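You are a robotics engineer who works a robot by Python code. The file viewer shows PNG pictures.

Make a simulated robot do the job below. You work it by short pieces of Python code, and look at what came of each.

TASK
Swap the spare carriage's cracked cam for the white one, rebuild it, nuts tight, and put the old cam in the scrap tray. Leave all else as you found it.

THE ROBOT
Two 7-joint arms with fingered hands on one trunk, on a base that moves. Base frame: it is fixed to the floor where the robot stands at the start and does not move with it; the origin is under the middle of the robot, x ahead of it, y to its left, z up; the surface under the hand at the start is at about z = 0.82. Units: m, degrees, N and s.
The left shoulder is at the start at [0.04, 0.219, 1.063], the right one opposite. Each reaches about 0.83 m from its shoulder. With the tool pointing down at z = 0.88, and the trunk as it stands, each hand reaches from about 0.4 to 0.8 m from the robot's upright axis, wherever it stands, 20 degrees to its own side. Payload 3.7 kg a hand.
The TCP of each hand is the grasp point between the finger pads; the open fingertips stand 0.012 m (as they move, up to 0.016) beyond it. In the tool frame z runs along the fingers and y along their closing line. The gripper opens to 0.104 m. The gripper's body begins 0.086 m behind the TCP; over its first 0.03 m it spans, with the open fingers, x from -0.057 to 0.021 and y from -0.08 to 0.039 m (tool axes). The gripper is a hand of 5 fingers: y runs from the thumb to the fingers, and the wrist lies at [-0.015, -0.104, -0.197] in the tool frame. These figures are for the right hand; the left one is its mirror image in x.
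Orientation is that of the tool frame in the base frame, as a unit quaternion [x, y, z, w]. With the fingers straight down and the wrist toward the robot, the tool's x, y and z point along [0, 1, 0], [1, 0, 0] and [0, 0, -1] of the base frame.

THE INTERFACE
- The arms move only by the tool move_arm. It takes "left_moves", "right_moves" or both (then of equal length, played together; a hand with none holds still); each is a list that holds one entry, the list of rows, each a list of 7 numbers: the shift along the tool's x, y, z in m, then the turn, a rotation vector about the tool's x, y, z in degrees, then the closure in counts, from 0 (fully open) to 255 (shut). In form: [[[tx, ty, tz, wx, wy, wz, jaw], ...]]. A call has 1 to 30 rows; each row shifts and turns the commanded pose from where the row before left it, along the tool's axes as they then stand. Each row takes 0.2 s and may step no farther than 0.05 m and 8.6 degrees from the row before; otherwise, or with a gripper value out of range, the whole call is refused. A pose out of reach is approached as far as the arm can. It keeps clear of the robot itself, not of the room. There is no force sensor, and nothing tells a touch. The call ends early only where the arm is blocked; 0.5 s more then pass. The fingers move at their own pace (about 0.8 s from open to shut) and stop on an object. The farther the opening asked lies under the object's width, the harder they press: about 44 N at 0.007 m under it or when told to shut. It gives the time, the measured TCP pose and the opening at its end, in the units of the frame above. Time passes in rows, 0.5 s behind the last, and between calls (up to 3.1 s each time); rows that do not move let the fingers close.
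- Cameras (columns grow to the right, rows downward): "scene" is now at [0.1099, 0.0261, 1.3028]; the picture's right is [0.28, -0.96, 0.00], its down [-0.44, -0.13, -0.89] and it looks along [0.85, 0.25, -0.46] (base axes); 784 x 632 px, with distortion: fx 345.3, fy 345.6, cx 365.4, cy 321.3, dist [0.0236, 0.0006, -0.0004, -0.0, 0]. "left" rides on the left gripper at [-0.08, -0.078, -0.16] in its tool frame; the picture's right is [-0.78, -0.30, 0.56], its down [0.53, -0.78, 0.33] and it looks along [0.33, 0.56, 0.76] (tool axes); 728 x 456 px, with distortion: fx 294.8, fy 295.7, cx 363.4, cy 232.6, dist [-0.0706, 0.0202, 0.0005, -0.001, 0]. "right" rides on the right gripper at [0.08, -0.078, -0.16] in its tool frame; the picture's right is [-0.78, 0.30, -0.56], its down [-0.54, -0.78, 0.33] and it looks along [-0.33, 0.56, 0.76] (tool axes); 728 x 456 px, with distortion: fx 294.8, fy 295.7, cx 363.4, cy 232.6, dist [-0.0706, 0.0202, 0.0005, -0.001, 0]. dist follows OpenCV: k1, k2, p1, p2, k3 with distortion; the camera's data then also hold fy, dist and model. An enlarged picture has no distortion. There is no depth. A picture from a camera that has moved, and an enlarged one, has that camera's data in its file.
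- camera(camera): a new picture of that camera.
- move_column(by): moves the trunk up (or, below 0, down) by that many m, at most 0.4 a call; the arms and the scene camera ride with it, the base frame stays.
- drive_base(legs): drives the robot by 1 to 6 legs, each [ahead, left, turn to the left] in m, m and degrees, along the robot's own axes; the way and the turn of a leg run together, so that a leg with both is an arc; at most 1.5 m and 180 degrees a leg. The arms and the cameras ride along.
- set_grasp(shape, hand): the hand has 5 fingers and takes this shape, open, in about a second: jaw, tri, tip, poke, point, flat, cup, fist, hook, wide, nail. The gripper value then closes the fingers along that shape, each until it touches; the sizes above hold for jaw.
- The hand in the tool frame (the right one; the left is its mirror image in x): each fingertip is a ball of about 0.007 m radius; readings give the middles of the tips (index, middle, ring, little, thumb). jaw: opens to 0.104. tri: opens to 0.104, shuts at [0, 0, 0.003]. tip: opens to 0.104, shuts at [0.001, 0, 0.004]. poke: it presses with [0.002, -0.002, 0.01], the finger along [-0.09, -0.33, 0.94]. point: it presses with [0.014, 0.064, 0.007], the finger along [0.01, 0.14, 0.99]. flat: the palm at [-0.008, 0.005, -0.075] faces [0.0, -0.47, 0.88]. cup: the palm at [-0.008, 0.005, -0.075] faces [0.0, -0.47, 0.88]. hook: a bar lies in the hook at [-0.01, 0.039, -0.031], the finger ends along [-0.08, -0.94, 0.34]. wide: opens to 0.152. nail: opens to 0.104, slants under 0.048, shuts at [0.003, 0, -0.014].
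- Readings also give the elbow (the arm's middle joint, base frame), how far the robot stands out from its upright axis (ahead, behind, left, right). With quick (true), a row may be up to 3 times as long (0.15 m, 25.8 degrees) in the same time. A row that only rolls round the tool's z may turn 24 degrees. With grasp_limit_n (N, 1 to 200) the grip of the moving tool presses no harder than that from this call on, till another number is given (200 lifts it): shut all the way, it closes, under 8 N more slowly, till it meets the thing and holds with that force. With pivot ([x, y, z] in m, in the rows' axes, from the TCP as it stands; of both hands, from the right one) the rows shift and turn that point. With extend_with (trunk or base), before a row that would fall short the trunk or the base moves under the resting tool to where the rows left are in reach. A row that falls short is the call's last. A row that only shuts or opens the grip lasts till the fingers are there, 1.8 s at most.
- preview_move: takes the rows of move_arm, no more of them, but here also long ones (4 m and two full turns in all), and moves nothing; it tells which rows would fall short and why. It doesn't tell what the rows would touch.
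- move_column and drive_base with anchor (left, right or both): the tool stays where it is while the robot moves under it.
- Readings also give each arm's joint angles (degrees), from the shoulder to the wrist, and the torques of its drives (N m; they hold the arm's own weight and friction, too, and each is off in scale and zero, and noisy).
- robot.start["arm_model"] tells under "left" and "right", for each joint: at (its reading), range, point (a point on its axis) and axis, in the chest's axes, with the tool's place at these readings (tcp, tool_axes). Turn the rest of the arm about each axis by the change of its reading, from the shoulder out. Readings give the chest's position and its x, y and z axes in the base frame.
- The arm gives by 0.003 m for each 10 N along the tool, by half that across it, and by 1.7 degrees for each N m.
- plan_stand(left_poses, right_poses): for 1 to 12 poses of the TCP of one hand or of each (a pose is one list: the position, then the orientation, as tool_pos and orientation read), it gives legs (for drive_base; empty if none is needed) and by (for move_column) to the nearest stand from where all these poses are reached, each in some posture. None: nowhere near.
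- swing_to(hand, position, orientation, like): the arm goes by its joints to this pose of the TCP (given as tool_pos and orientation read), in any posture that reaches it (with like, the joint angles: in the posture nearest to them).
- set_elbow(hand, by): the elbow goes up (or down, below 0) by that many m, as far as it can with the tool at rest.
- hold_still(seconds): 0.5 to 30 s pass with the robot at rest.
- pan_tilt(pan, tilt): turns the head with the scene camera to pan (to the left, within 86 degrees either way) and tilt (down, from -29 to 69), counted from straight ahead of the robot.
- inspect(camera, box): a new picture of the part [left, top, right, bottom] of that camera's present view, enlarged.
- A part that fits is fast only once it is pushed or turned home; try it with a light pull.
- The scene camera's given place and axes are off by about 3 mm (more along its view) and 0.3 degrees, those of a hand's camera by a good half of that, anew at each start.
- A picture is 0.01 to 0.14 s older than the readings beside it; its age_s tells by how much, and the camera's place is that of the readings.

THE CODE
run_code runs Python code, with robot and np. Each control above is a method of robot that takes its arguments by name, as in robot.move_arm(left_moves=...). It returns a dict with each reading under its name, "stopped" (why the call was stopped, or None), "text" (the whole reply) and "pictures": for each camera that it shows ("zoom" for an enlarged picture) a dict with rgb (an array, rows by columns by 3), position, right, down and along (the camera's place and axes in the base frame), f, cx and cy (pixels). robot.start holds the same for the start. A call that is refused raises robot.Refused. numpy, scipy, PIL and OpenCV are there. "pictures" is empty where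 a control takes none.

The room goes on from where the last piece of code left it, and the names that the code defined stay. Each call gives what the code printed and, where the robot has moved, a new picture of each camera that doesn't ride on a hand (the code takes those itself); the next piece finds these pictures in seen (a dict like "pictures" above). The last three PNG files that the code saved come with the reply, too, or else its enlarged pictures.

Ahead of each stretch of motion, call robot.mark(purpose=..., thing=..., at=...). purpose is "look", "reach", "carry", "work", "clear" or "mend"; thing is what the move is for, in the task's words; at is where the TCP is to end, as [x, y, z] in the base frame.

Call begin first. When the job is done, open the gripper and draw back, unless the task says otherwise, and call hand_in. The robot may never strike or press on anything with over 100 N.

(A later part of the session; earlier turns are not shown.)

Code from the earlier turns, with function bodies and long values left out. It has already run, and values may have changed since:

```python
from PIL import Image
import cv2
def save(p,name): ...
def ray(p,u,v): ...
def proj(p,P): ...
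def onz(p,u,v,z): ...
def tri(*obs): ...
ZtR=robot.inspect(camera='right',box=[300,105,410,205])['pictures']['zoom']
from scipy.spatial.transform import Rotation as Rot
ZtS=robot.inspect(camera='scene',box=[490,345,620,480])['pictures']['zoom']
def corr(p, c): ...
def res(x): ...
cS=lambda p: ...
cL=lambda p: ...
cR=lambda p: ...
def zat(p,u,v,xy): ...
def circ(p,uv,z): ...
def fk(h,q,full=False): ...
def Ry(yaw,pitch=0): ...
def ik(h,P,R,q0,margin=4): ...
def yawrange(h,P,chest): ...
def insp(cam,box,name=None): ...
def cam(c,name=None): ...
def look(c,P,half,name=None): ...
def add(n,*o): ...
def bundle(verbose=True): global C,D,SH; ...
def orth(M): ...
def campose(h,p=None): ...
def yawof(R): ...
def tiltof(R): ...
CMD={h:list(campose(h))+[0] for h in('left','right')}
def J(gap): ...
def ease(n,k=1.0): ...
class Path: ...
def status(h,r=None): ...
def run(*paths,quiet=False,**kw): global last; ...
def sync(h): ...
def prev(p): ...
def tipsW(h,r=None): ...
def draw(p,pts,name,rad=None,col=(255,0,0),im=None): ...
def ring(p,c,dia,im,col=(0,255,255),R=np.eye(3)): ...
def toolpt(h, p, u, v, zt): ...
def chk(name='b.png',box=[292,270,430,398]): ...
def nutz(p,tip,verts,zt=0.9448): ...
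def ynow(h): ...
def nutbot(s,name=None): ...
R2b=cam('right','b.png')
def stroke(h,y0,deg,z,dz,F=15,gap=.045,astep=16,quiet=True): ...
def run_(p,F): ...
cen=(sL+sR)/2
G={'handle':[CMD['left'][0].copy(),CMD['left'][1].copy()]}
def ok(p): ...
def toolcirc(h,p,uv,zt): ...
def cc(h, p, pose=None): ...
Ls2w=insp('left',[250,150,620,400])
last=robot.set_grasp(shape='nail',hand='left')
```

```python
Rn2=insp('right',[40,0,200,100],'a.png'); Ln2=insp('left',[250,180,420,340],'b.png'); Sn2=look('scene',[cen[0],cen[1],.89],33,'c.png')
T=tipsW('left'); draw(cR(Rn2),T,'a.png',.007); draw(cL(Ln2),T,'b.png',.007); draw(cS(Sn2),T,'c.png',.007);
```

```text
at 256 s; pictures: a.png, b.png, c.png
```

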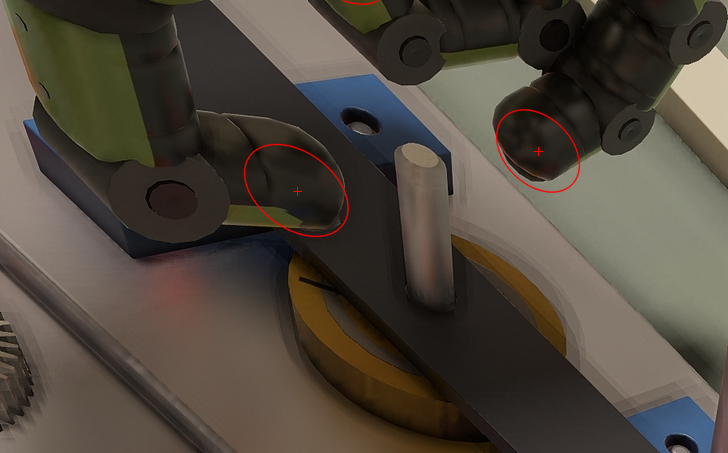

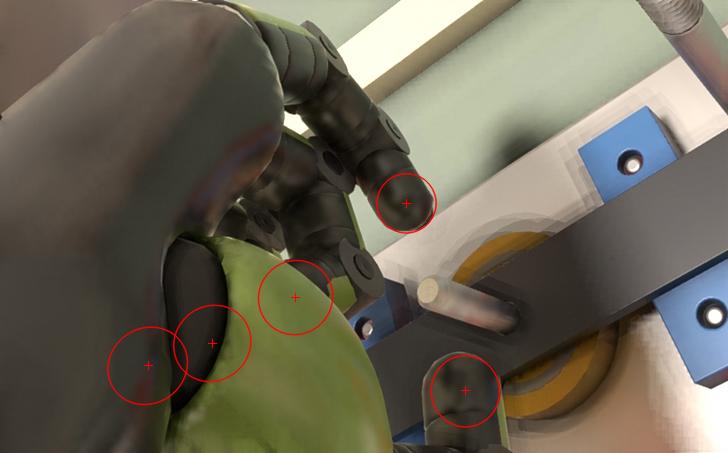

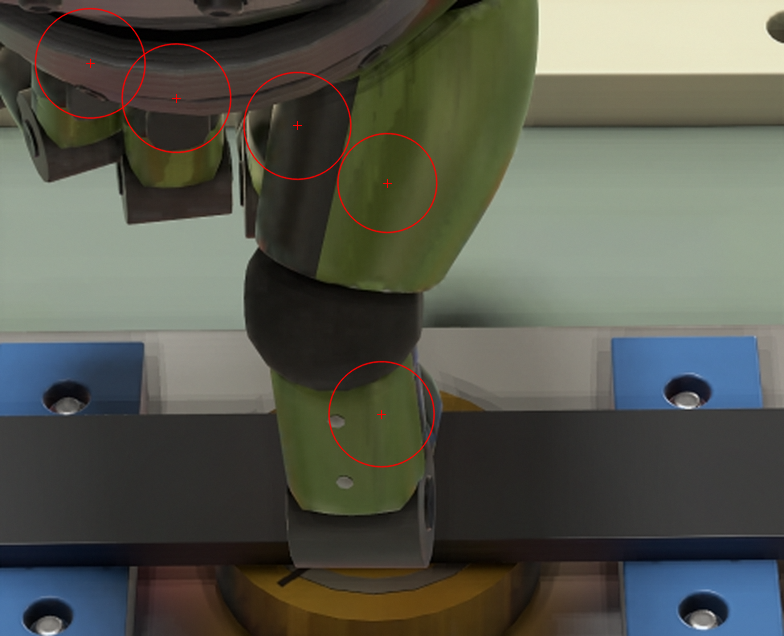

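```python
P,R=CMD['left'][:2]
for nm,o in [('midDIP',[(cR(Rn2),415,50),(cc('left',Ln2),363,264)]),('midPIP',[(cR(Rn2),554,35),(cc('left',Ln2),331,163)]),('idxDIP',[(cR(Rn2),630,131),(cc('left',Ln2),393,128)]),('thIP',[(cR(Rn2),170,197),(cS(Sn2),429,497)]),('spindle',[(cR(Rn2),421,156),(cc('left',Ln2),428,291)])]:
    X,e=tri(*o); print(nm,np.round(R.T@(X-P)*1000,1),e,X)
```

```text
midDIP [ -2.1  -0.9 -40.1] [0.2, 0.2] [0.6613 0.0737 0.9201]
midPIP [  2.6  30.1 -34.6] [0.6, 0.6] [0.6923 0.0785 0.9146]
idxDIP [ -8.8  37.7 -22.7] [0.6, 0.6] [0.6999 0.067  0.9027]
thIP [ -7.6 -47.7 -24.5] [0.7, 0.7] [0.6145 0.0681 0.9045]
spindle [ -2.4  -1.9 -18.7] [0.4, 0.4] [0.6603 0.0734 0.8987]
at 256 s; pictures: none, as the robot has not moved
```

```python
robot.mark(purpose='reach',thing='black strip',at=[0.6628,float(cen[1])+.0065,0.846])
run(Path('left').line([0.6628,cen[1]+.0065,0.873],n=2,k=0).line([0.6628,cen[1]+.0065,0.8462],step=.007).wait(1))
Ln3=insp('left',[290,235,470,348],'a.png'); Rn3=look('right',[cen[0],cen[1],.87],60,'b.png'); Sn3=look('scene',[cen[0],cen[1],.87],33,'c.png')
```

```text
["left joints allow a turn about the tool's z of: [160.0, -120.0]"]
left t 258.3 pos [0.661  0.0812 0.848 ] yaw 0.1 err mm [-1.8 -1.1  1.8] deg [-0.19  0.03  0.01] read-cam [ 1.7  2.3 -1.8] gap 0.0329
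   tips [[-2.1, 24.4, -14.5], [8.9, -3.8, -47.7], [-1.3, -25.4, -14.7]] q [107.7, 17.1, -114.5, 101.0, 63.8, -65.5, 94.1] tq [16.75, 0.68, 4.84, -2.18, -0.67, -0.05, -0.03] elbow [0.4797, 0.365, 1.1467]
at 258 s; pictures: scene, a.png, b.png, c.png
```

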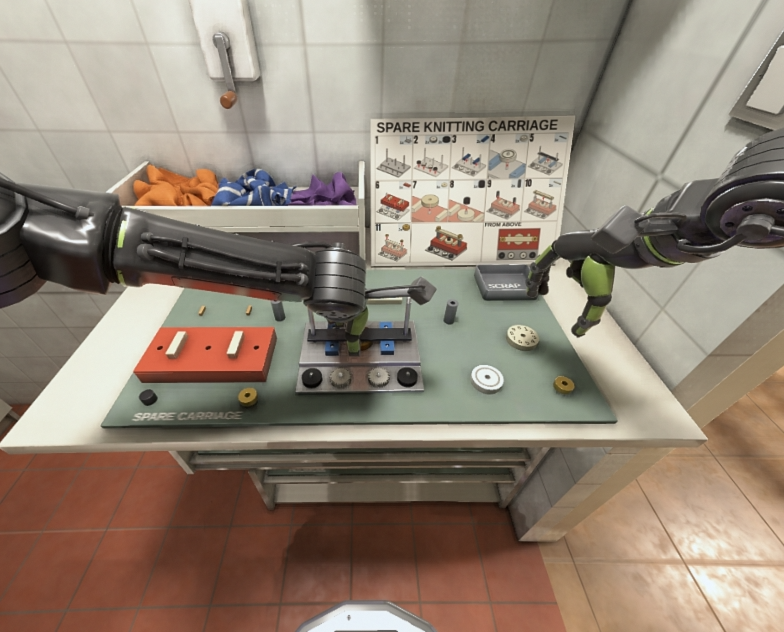

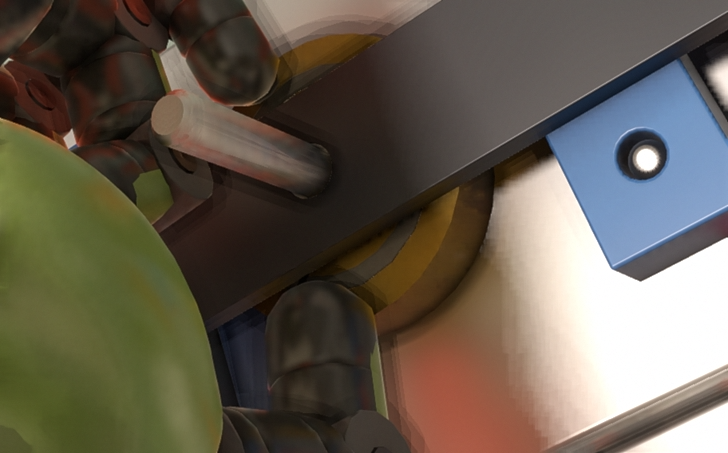

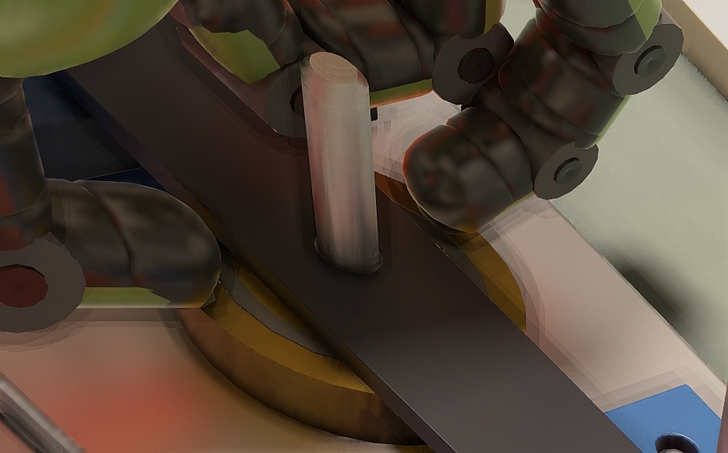

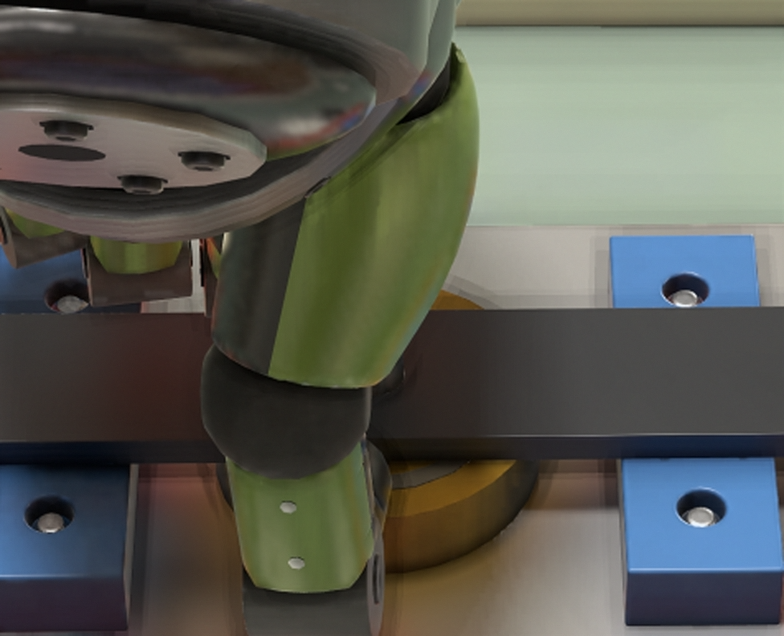

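```python
run(Path('left').by([0,0,-.003],n=1).wait(1).grip(255),grasp_limit_n=5)
G['strip']=[CMD['left'][0].copy(),CMD['left'][1].copy()]
Ln4=insp('left',[290,235,470,348],'a.png'); Ln4w=insp('left',[250,150,620,400])
robot.mark(purpose='carry',thing='black strip',at=[0.70,0.33,0.93])
run(Path('left').by([0,0,.018],step=.006,k=0))
Ln5=insp('left',[290,235,470,348],'b.png'); Ln5w=insp('left',[250,150,620,400]); Sy=insp('scene',[295,285,425,385],'c.png')
```

```text
["left joints allow a turn about the tool's z of: [160.0, -120.0]"]
left t 259.5 pos [0.6626 0.0832 0.8459] yaw 0.1 err mm [-0.2  0.8  2.7] deg [-0.22 -0.19 -0.05] read-cam [ 1.3 -0.6 -0.2] gap 0.0232
   tips [[-2.9, 18.9, -13.7], [8.9, -3.8, -47.7], [-2.1, -20.0, -14.7]] q [107.4, 16.9, -114.5, 100.7, 63.4, -65.4, 94.2] tq [14.67, -0.2, 3.84, -1.66, 0.11, -0.02, -0.19] elbow [0.4789, 0.3637, 1.1475]
["left joints allow a turn about the tool's z of: [160.0, -120.0]"]
left t 260.6 pos [0.6615 0.0821 0.8623] yaw 0.0 err mm [-1.3 -0.2  1.1] deg [-0.16 -0.02 -0.07] read-cam [1.1 1.6 0.7] gap 0.0101
   tips [[-4.1, 9.9, -14.2], [7.4, -3.2, -48.2], [-3.6, -14.0, -15.1]] q [109.0, 17.5, -113.1, 100.9, 65.8, -66.6, 92.4] tq [16.05, -0.4, 5.0, -2.64, -0.52, 0.03, -0.11] elbow [0.4751, 0.3665, 1.1541]
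at 261 s; pictures: scene, a.png, b.png, c.png
```

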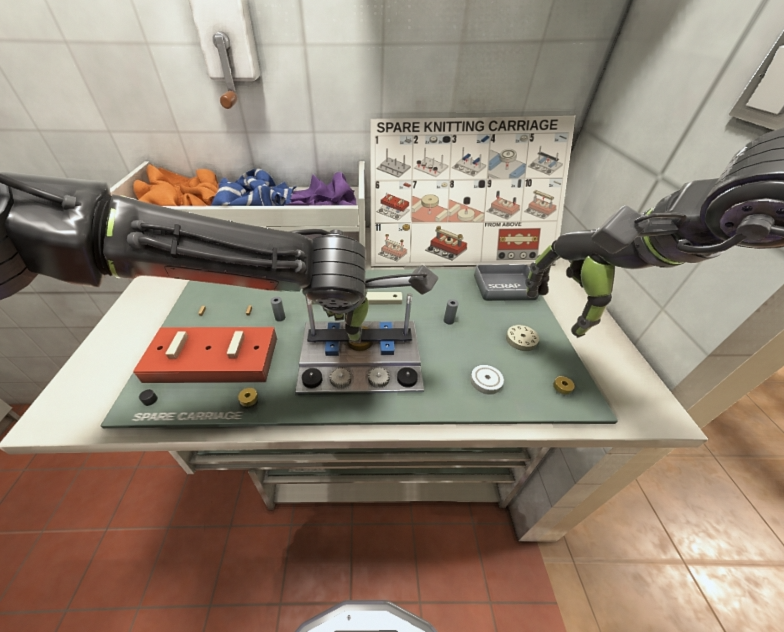

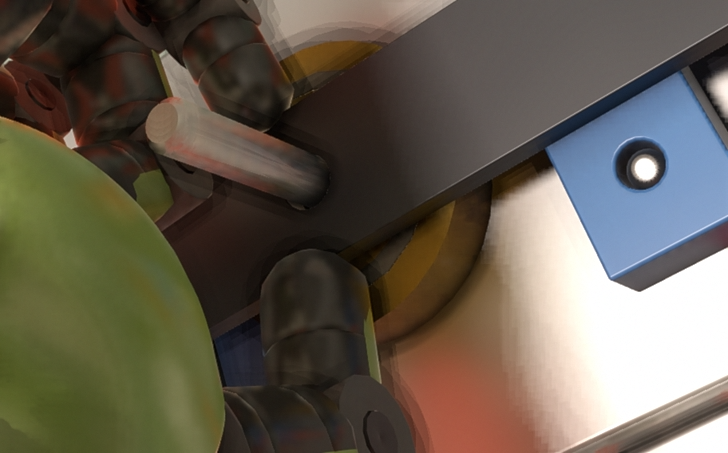

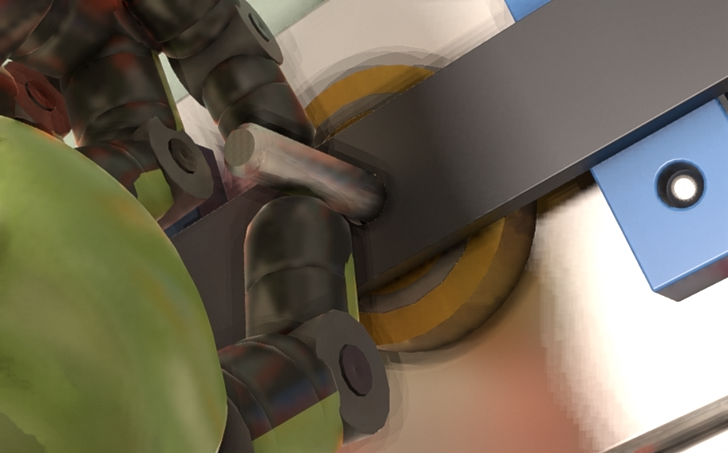

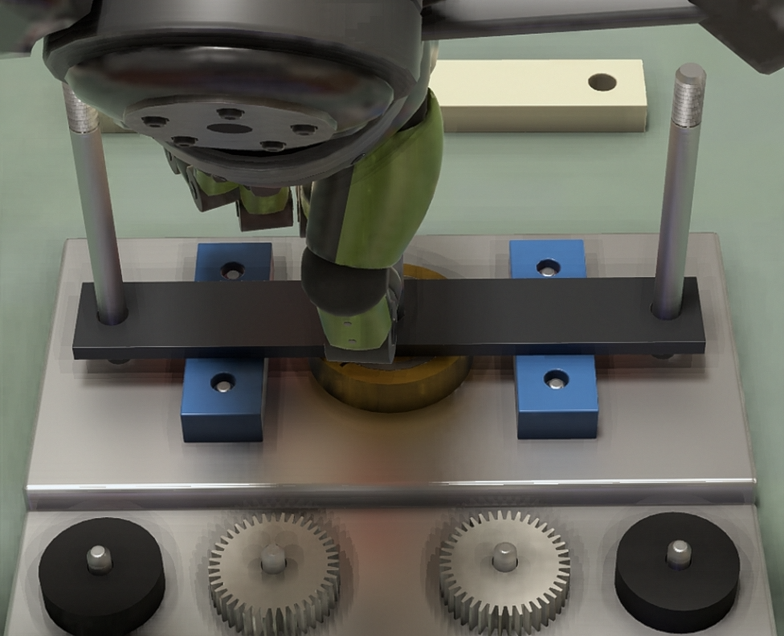

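```python
yp=cen[1]-.0272
robot.mark(purpose='mend',thing='black strip',at=[0.6626,float(yp),0.8597])
run(Path('left').grip(J(.04)).line([0.6626,cen[1]+.0065,0.874],n=1,k=0).line([0.6626,yp,0.884],Ry(0.1,1.2),n=3),quiet=True,grasp_limit_n=20)
last=robot.set_grasp(shape='tip',hand='left'); CMD['left'][2]=0
run(Path('left').line([0.6626,yp,0.876],j=J(.034),n=3).wait(1))
print(last['left_fingertips'])
Lt=insp('left',[290,235,470,348],'a.png'); Rt_=look('right',[cen[0],cen[1]-.02,.875],70,'b.png'); St=look('scene',[cen[0],yp,.87],40,'c.png')
```

```text
["left joints allow a turn about the tool's z of: [150.0, -110.0]"]
["left joints allow a turn about the tool's z of: [150.0, -110.0]"]
left t 264.9 pos [0.6606 0.0485 0.877 ] yaw -0.0 err mm [-2.  -0.1  1. ] deg [-0.27  0.24 -0.11] read-cam [ 1.9 -0.  -0.5] gap 0.0387
   tips [[0.4, 25.2, 3.9], [8.0, -4.2, -47.9], [-1.0, -25.8, 3.6]] q [109.8, 12.0, -111.7, 97.4, 67.5, -68.2, 93.5] tq [16.23, 0.73, 4.81, -2.79, -0.65, -0.02, -0.06] elbow [0.4801, 0.3373, 1.1643]
[[0.0004, 0.0252, 0.0039], [0.008, -0.0042, -0.0479], [0.0253, -0.0058, -0.0561], [0.036, -0.0081, -0.0627], [-0.001, -0.0258, 0.0036]]
at 265 s; pictures: scene, a.png, b.png, c.png
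```

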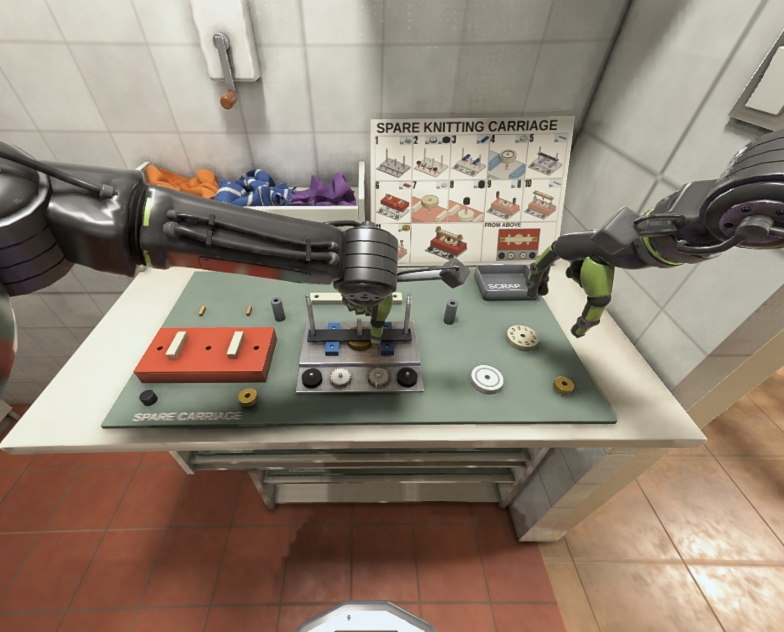

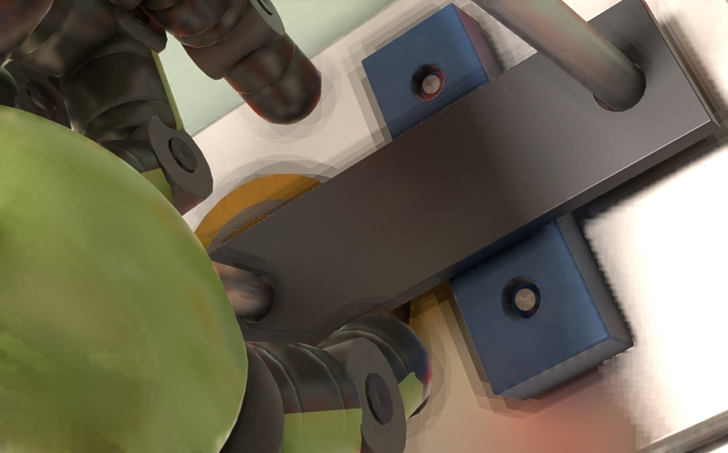

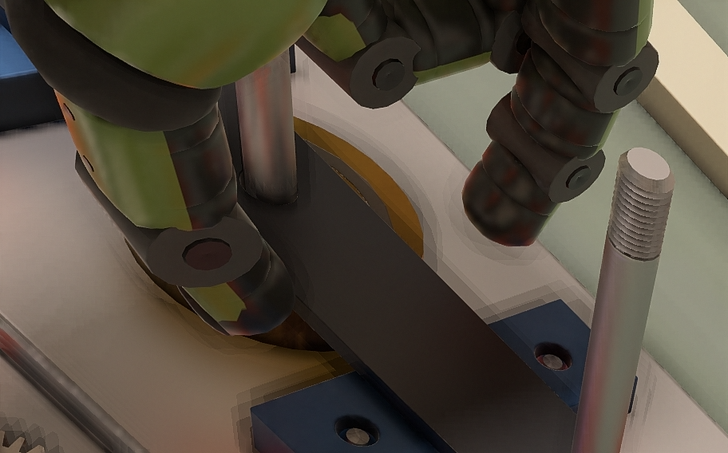

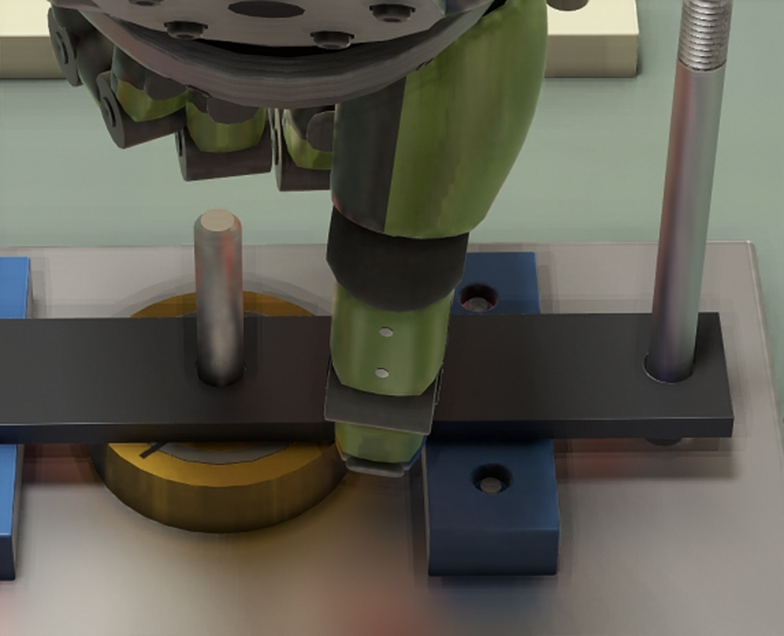

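```python
q=cc('left',Lt)
print('block edge',onz(q,494,397,.852),onz(q,362,61,.852),onz(q,450,280,.852))
print('strip edges',onz(q,225,243,.858),onz(q,540,52,.858),onz(q,712,122,.858),onz(q,420,283,.858))
print('cam',circ(q,[(196,232),(225,195),(270,175),(320,181)],.8527))
def Rroll(yaw,pitch,roll): return Rot.from_euler('x',roll,degrees=True).as_matrix()@Ry(yaw,pitch)
Rs=Rroll(0.1,0.5,12)
Pp=np.array([0.6626,yp,0.856]); Ps=Pp-Rs@np.array([-.0003,0,.0038]); print(Ps)
```

```text
block edge [0.6294 0.0418 0.852 ] [0.6978 0.042  0.852 ] [0.6503 0.0415 0.852 ]
strip edges [0.6759 0.08   0.858 ] [0.676 0.008 0.858] [ 0.6501 -0.0112  0.858 ] [0.6501 0.0444 0.858 ]
cam (array([0.6652, 0.0768]), np.float64(0.04585603711094696))
[0.6626 0.0481 0.8598]
at 265 s; pictures: none, as the robot has not moved
```

```python
Pp=np.array([0.6630,0.0495,0.856]); Ps=Pp-Rs@np.array([-.0003,0,.0038])
robot.mark(purpose='reach',thing='black strip',at=[float(x) for x in Ps])
run(Path('left').line(Ps+[0,0,.008],Rs,n=3,k=0).line(Ps,n=2).wait(1))
Lt1=insp('left',[290,235,470,348],'a.png'); St1=look('scene',[cen[0],yp,.87],40,'c.png')
run(Path('left').grip(255),grasp_limit_n=25)
G['strip']=[CMD['left'][0].copy(),CMD['left'][1].copy()]
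Lt2=insp('left',[290,235,470,348],'b.png')
```

```text
["left joints allow a turn about the tool's z of: [140.0, -80.0]"]
left t 266.4 pos [0.6612 0.0485 0.8598] yaw -0.2 err mm [-1.7 -0.5 -0. ] deg [ 0.01  0.21 -0.16] read-cam [1.  0.1 0.5] gap 0.035
   tips [[0.1, 23.5, 4.2], [8.8, -4.2, -46.9], [-0.6, -25.2, 3.2]] q [109.3, 3.7, -114.2, 90.8, 70.1, -75.7, 87.9] tq [16.53, 1.81, 4.33, -3.24, -0.7, -0.15, -0.03] elbow [0.485, 0.2911, 1.1592]
["left joints allow a turn about the tool's z of: [140.0, -80.0]"]
left t 267.5 pos [0.6618 0.0487 0.8599] yaw -0.1 err mm [-1.2 -0.3  0.1] deg [-0.03  0.19 -0.13] read-cam [0.9 0.2 0.5] gap 0.023
   tips [[-0.6, 17.5, 4.1], [8.9, -3.9, -48.8], [0.1, -17.7, 2.3]] q [109.3, 3.7, -114.2, 90.8, 70.1, -75.7, 87.9] tq [16.55, 1.24, 4.5, -2.93, -0.63, -0.11, -0.01] elbow [0.485, 0.2911, 1.1592]
at 268 s; pictures: scene, a.png, c.png, b.png
```

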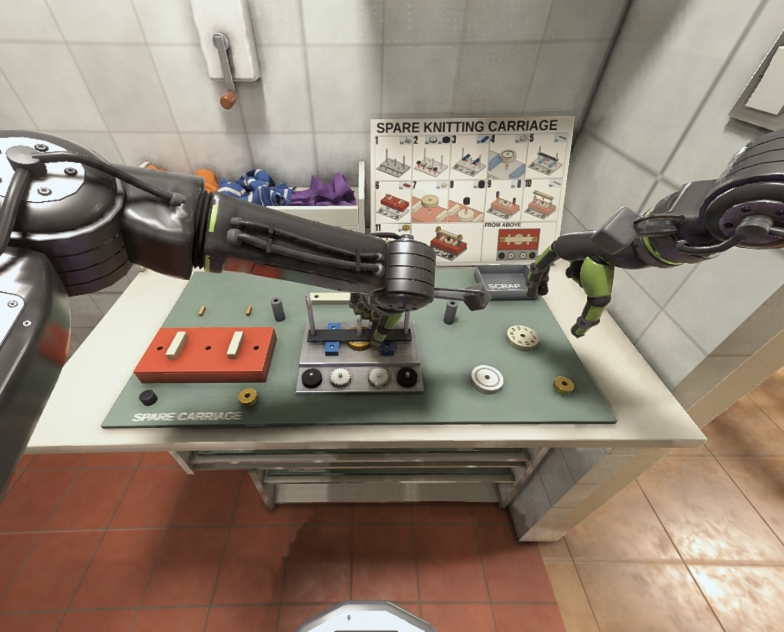

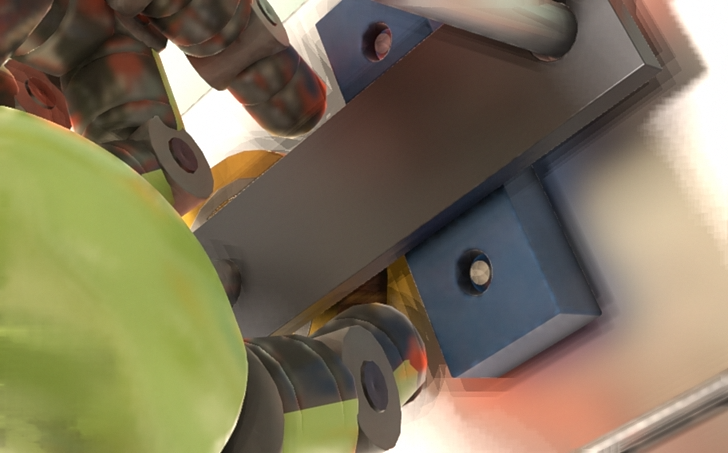

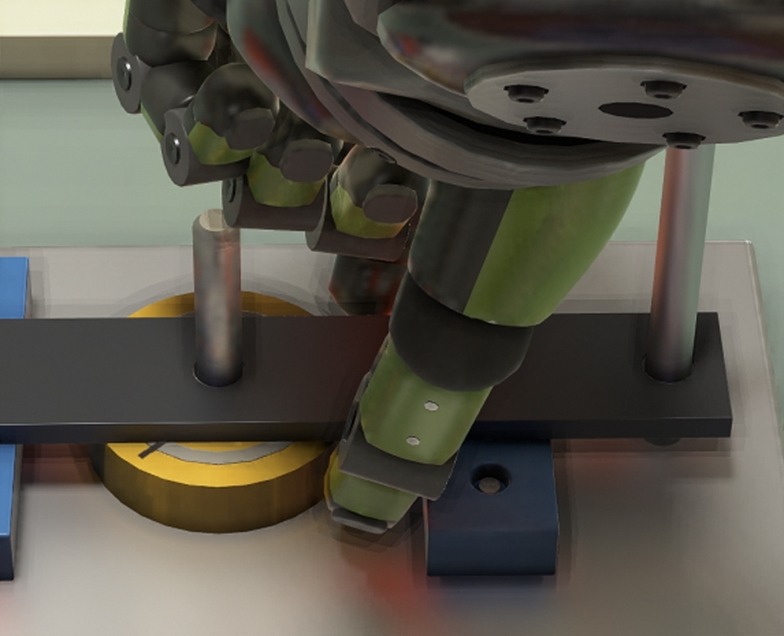

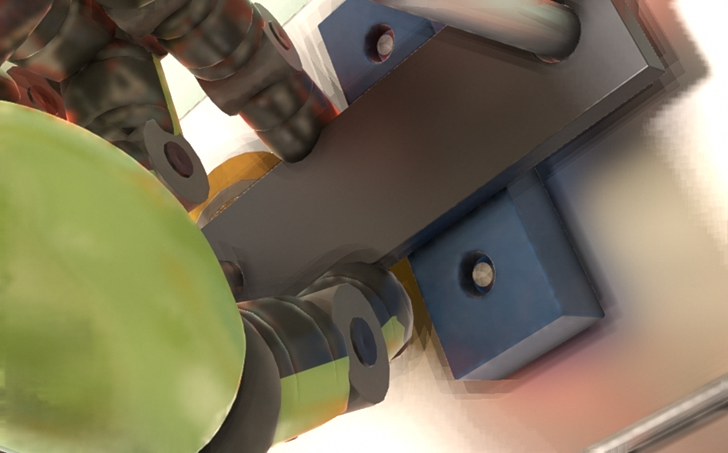

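```python
robot.mark(purpose='carry',thing='black strip',at=[0.66,0.30,0.93])
BS=[300,200,560,362]
Lt2w=insp('left',BS,'a.png')
run(Path('left').by([0,0,.02],step=.005,k=.3))
Lt3=insp('left',[290,235,470,348]); Lt3w=insp('left',BS,'b.png'); Sy=insp('scene',[295,285,425,385],'c.png')
```

```text
["left joints allow a turn about the tool's z of: [130.0, -80.0]"]
left t 269.0 pos [0.6621 0.0477 0.8795] yaw -0.2 err mm [-0.9 -1.3 -0.3] deg [-0.03  0.21 -0.18] read-cam [1.7 1.2 1.1] gap 0.0007
   tips [[-0.9, 9.8, 3.8], [9.2, -4.9, -48.1], [-0.1, -7.6, 2.8]] q [111.6, 3.9, -113.3, 90.5, 72.6, -76.1, 86.2] tq [16.9, 1.93, 4.43, -3.02, -0.66, -0.24, -0.01] elbow [0.4775, 0.2916, 1.1762]
at 269 s; pictures: scene, a.png, b.png, c.png
```

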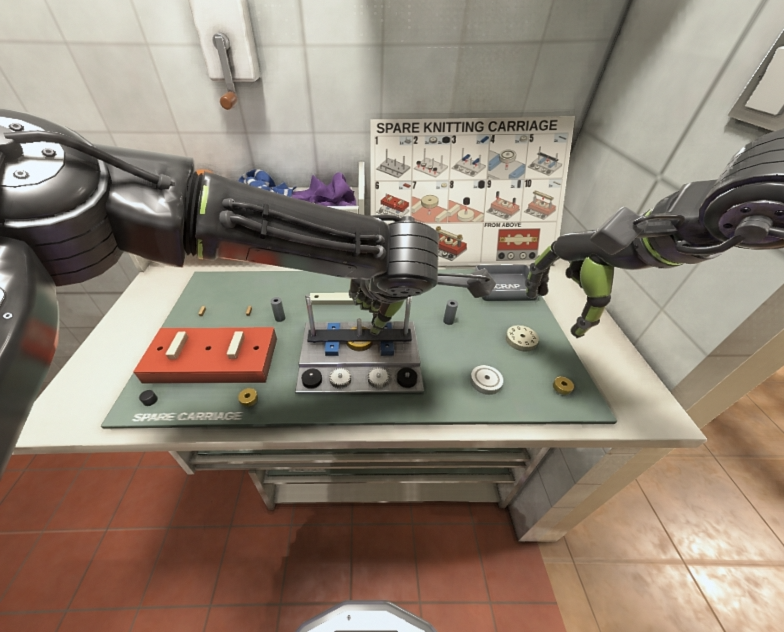

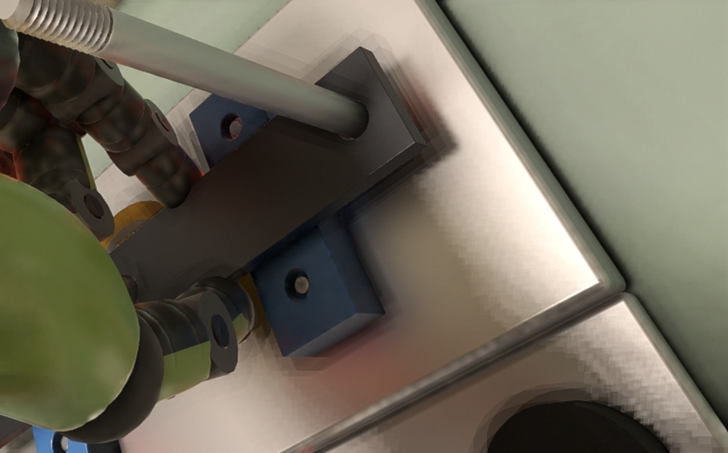

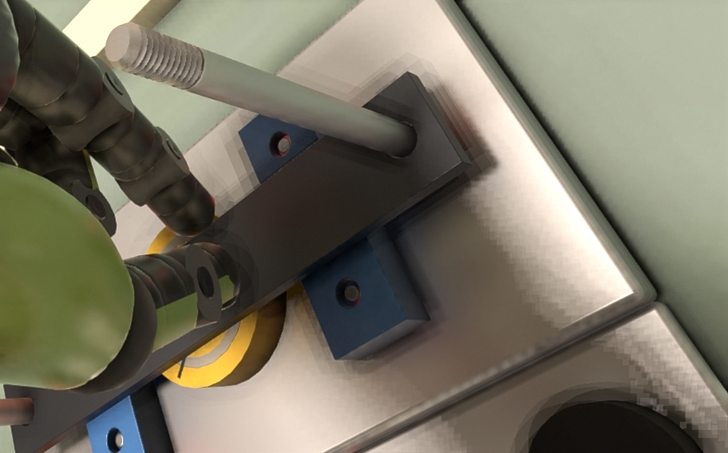

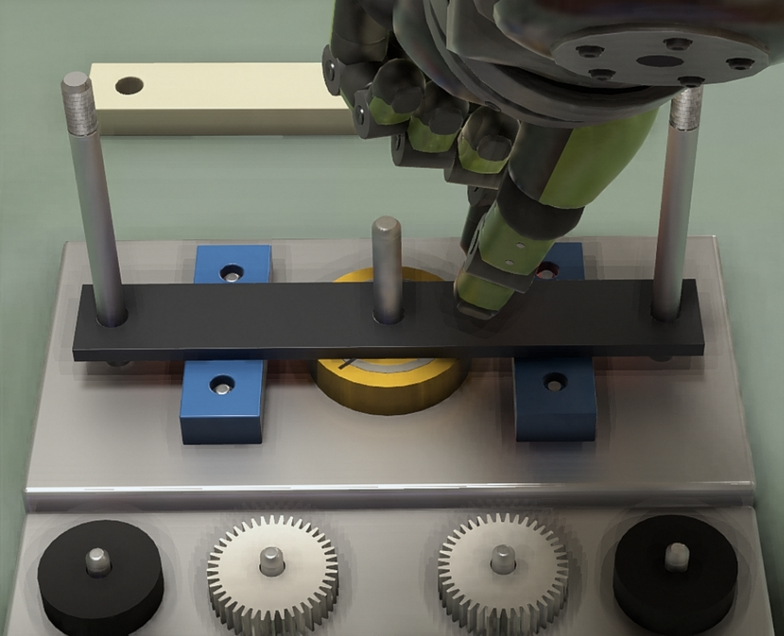

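```python
for a,b in [((345,160),(256,197)),((618,200),(485,369)),((320,60),(333,62)),((566,90),(535,228))]:
    print(*tri((cS(ZtS),*a),(cR(ZtR),*b)))
im=cv2.resize(R2b['rgb'][0:170,0:180],None,fx=4,fy=4,interpolation=cv2.INTER_CUBIC); Image.fromarray(im).save('a.png')
Tt=insp('scene',[462,255,552,310],'b.png')
```

```text
[ 0.7839 -0.1713  0.8559] [0.8, 0.8]
[ 0.7838 -0.2779  0.8578] [0.2, 0.2]
[ 0.8679 -0.1715  0.856 ] [0.1, 0.1]
[ 0.8594 -0.2742  0.8639] [0.4, 0.4]
at 269 s; pictures: a.png, b.png
```

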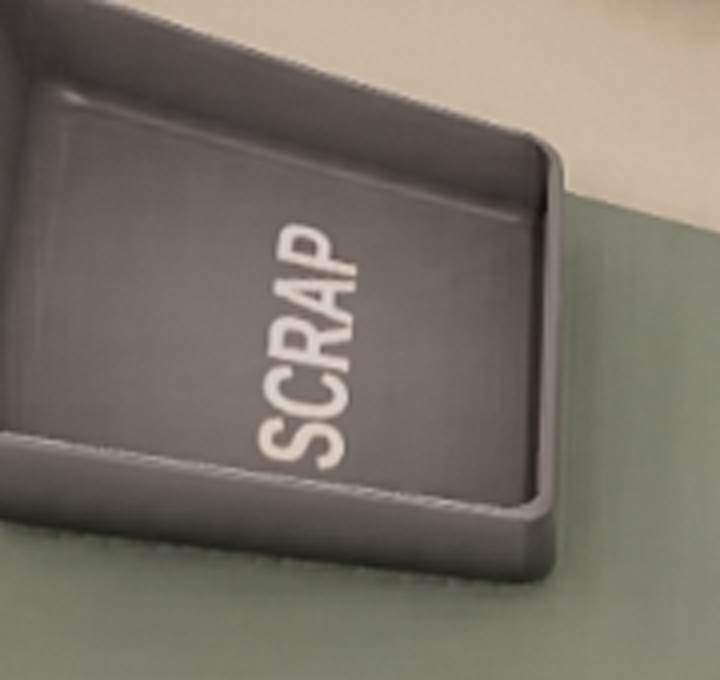

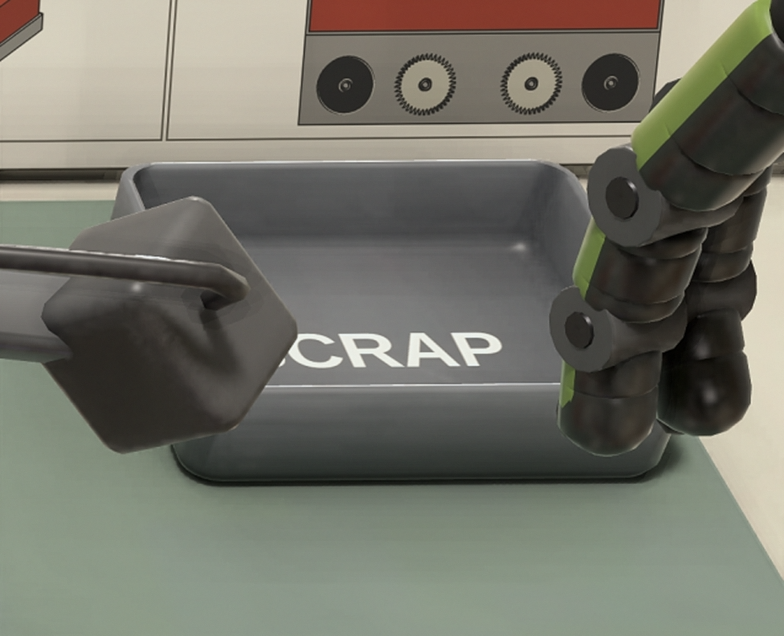

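```python
q=cS(Tt); b=onz(q,420,479,.830); print('front foot',b,'rim',zat(q,420,387,b[:2]))
for z in (.856,.858):
    print(z,'front outer/inner',onz(q,420,388,z),onz(q,420,382,z),'back',onz(q,380,160,z),onz(q,380,165,z))
    q2=cR(R2b)
    print('  R',[onz(q2,u/4-.375,v/4-.375,z).round(4).tolist() for u,v in [(562,300),(548,300),(250,480),(250,466),(300,58),(300,66)]])
p=Path('right').line([cen[0],cen[1],0.97],Ry(0),n=2).line([.826,-.225,0.97],Ry(0),n=2).line([.826,-.225,0.855],n=2)
prev(p)
```

```text
front foot [ 0.7819 -0.2242  0.83  ] rim [ 0.785  -0.2183  0.8543]
0.856 front outer/inner [ 0.7824 -0.2171  0.856 ] [ 0.7846 -0.2177  0.856 ] back [ 0.8715 -0.2345  0.856 ] [ 0.8694 -0.2339  0.856 ]
  R [[0.7789, -0.2323, 0.856], [0.7815, -0.2314, 0.856], [0.8269, -0.171, 0.856], [0.8271, -0.1742, 0.856], [0.8258, -0.282, 0.856], [0.8257, -0.2797, 0.856]]
0.858 front outer/inner [ 0.7799 -0.2157  0.858 ] [ 0.7821 -0.2164  0.858 ] back [ 0.8686 -0.2331  0.858 ] [ 0.8665 -0.2324  0.858 ]
  R [[0.7789, -0.2304, 0.858], [0.7815, -0.2295, 0.858], [0.8264, -0.1696, 0.858], [0.8266, -0.1728, 0.858], [0.8254, -0.2798, 0.858], [0.8253, -0.2775, 0.858]]
right hand would fall short: row 2, 3 (row 2: the arm would meet the other arm; short by 0.1 m and 5.0 degrees; another posture of the arm reaches the last pose; with extend_with the robot looks for a place from which the rows are in reach)
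right fingertips at the last pose, as now bent (base frame): [[0.865, -0.217, 0.851], [0.865, -0.235, 0.851], [0.818, -0.251, 0.91], [0.817, -0.262, 0.917], [0.784, -0.225, 0.852]]
at 269 s; pictures: scene
```

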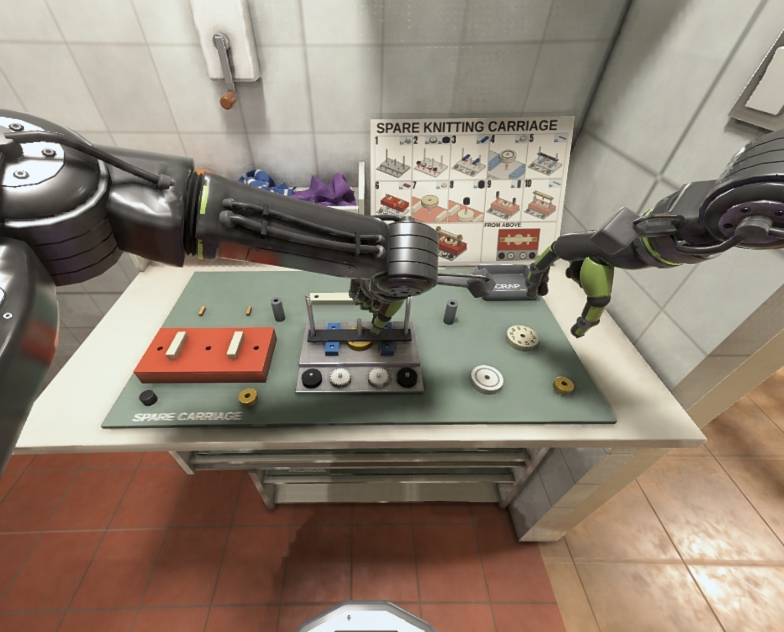

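```python
robot.mark(purpose='clear',thing='black strip',at=[0.63,0.32,0.96])
pl=Path('left').by([0,0.004,.05],j=J(.02),step=.025,k=.2).arc([0.63,0.32,0.96],Ry(0),J(.06),up0=.09,up1=.03,k=.3)
run(pl,quiet=True)
last=robot.set_grasp(shape='tri',hand='left'); CMD['left'][2]=0
prev(Path('right').line([cen[0],cen[1],0.97],Ry(0),n=2).line([.826,-.226,0.96],Ry(0),n=3).line([.826,-.226,0.855],n=2))
robot.mark(purpose='reach',thing='cracked cam',at=[float(cen[0]),float(cen[1]),0.8527])
pr=Path('right').arc([cen[0],cen[1],0.945],Ry(0.1),J(.064),up1=.09,k=.2).line([cen[0],cen[1],0.874],step=.018)
run(ok(pr))
RB=[258,235,438,348]
Rk=insp('right',RB,'a.png')
```

```text
["left joints allow a turn about the tool's z of: [190.0, -150.0]"]
every row is in reach
right fingertips at the last pose, as now bent (base frame): [[0.865, -0.218, 0.851], [0.865, -0.236, 0.851], [0.818, -0.252, 0.91], [0.817, -0.263, 0.917], [0.784, -0.226, 0.852]]
["right joints allow a turn about the tool's z of: [110.0, -50.0]"]
right t 277.0 pos [0.6644 0.0757 0.8762] yaw -0.0 err mm [ 1.6 -0.1  2.2] deg [-0.3   0.16 -0.12] read-cam [-0.5 -0.2 -1.8] gap 0.0646
   tips [[9.5, 38.4, 4.4], [-8.9, 39.2, 4.1], [-0.1, -39.6, 2.9]] q [112.3, 12.9, -114.8, 97.9, -109.6, 65.4, -87.7] tq [10.43, 2.96, 8.91, -0.96, -0.76, -0.01, 0.0] elbow [0.4744, -0.2018, 1.1699]
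at 277 s; pictures: scene, a.png
```

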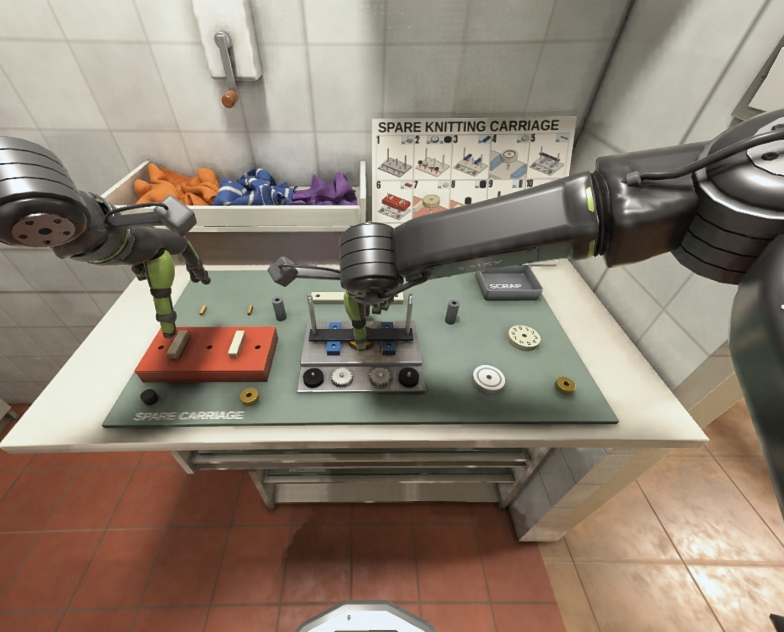

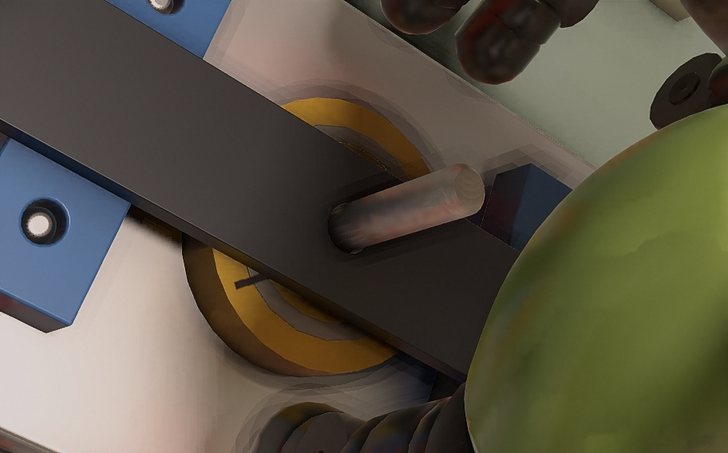

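```python
spn=np.array([cen[0],cen[1],0.8932])
e=onz(cc('right',Rk),470,186,0.8932); print('spindle in cmd frame',e,(e-spn)*1000)
ck=0.5*(e[:2]+cen[:2])
run(Path('right').line([ck[0],ck[1],0.8530],step=.007).wait(1).grip(255),grasp_limit_n=12)
G['cam']=[CMD['right'][0].copy(),CMD['right'][1].copy()]
Rk0=insp('right',RB,'a.png')
robot.mark(purpose='carry',thing='cracked cam with the black strip on it',at=[0.826,-0.226,0.86])
run(Path('right').by([0,0,.02],step=.005,k=.5))
Rk1=insp('right',RB,'b.png'); Sy=insp('scene',[295,285,425,385],'c.png')
```

```text
spindle in cmd frame [0.6613 0.0756 0.8932] [-1.4851 -0.244   0.    ]
["right joints allow a turn about the tool's z of: [110.0, -50.0]"]
right t 279.8 pos [0.664  0.0765 0.8537] yaw -0.0 err mm [1.9 0.8 0.7] deg [-0.2   0.32 -0.1 ] read-cam [-1.3 -0.1 -0. ] gap 0.0399
   tips [[8.7, 26.6, 4.0], [-8.6, 26.7, 4.2], [0.3, -28.9, 3.0]] q [110.1, 12.4, -116.1, 97.9, -112.5, 64.4, -85.6] tq [10.97, 3.0, 9.6, -0.71, -0.4, 0.14, -0.03] elbow [0.4786, -0.199, 1.1636]
["right joints allow a turn about the tool's z of: [110.0, -50.0]"]
right t 281.3 pos [0.6629 0.076  0.8728] yaw -0.0 err mm [ 0.8  0.3 -0.2] deg [-0.29  0.24 -0.12] read-cam [-0.1  0.  -0.6] gap 0.0389
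   tips [[10.7, 27.9, 4.3], [-8.2, 26.7, 3.7], [0.1, -28.1, 3.0]] q [112.0, 13.0, -114.7, 98.3, -110.2, 65.6, -87.3] tq [12.61, 3.65, 9.89, -0.17, -0.4, 0.26, -0.05] elbow [0.4726, -0.2018, 1.1721]
at 281 s; pictures: scene, a.png, b.png, c.png
```

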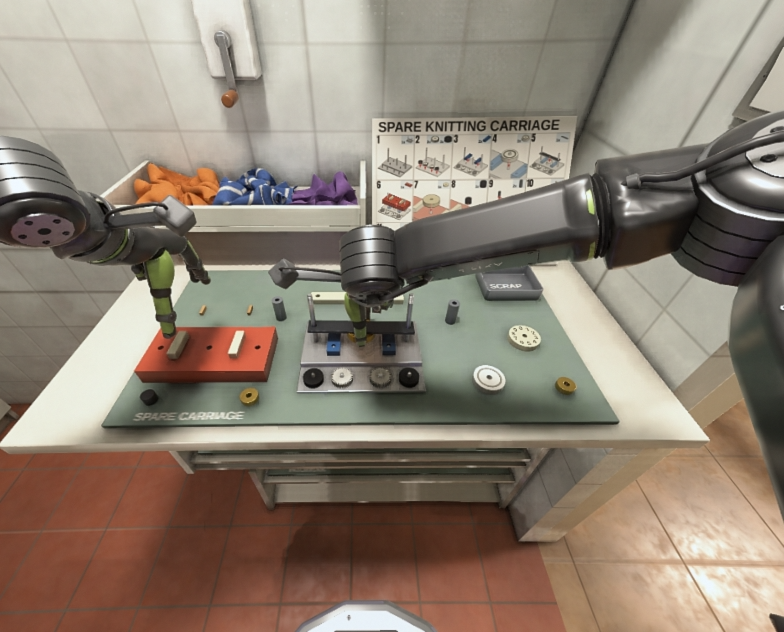

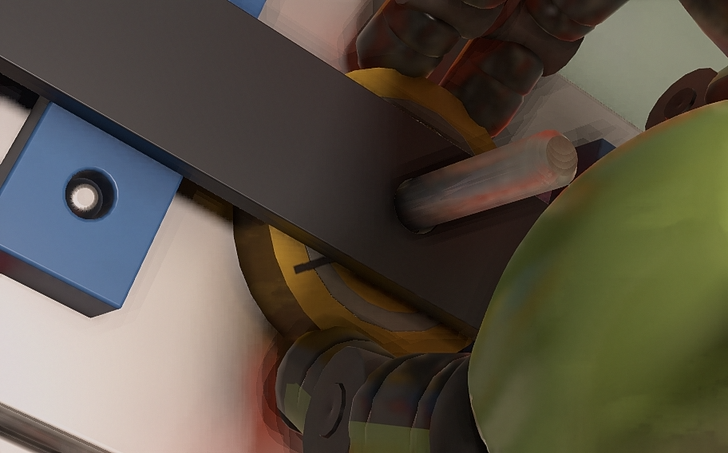

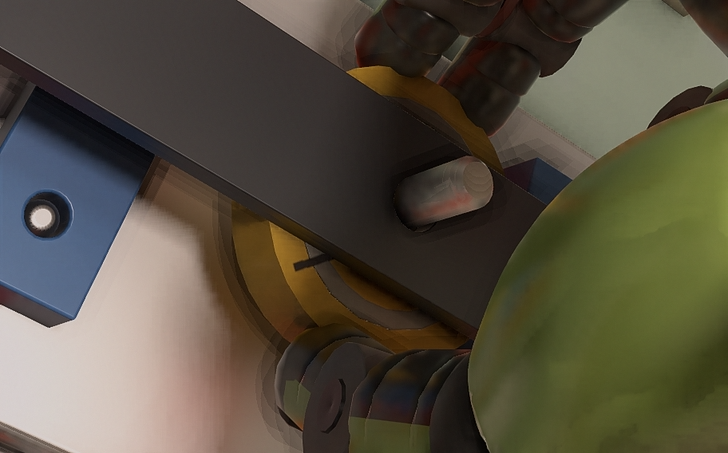

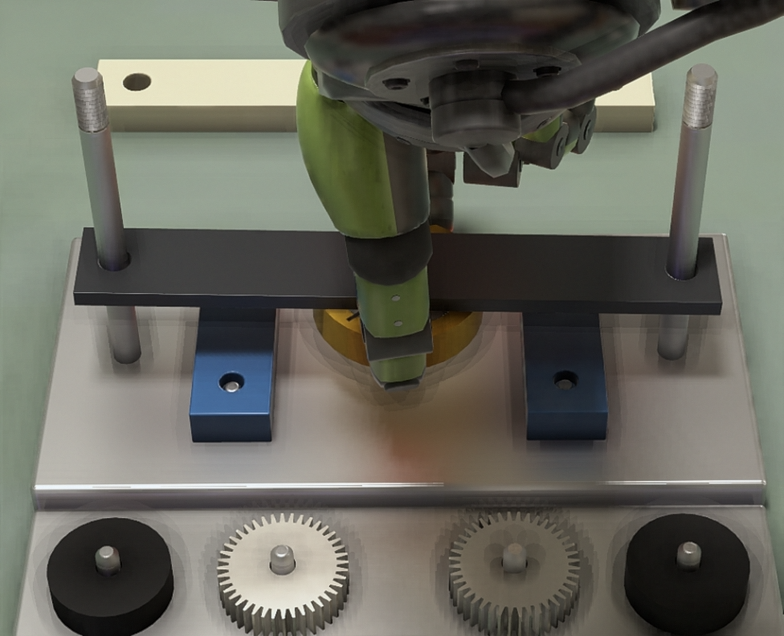

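```python
run(Path('right').by([0,0,.045],step=.007,k=.5))
Rk2=insp('right',RB,'b.png'); Sy=insp('scene',[295,270,425,385],'c.png')
```

```text
["right joints allow a turn about the tool's z of: [100.0, -50.0]"]
right t 283.4 pos [0.6631 0.0743 0.9201] yaw -0.1 err mm [ 1.1 -1.4  2.1] deg [-0.25  0.23 -0.19] read-cam [-0.4  1.8 -1.5] gap 0.038
   tips [[8.8, 27.2, 4.0], [-9.0, 27.5, 4.6], [-0.4, -29.2, 2.7]] q [116.1, 14.1, -111.3, 97.4, -104.4, 68.2, -92.1] tq [11.59, 3.78, 10.35, -1.29, -0.91, 0.09, 0.01] elbow [0.4656, -0.2072, 1.1925]
at 283 s; pictures: scene, b.png, c.png
```

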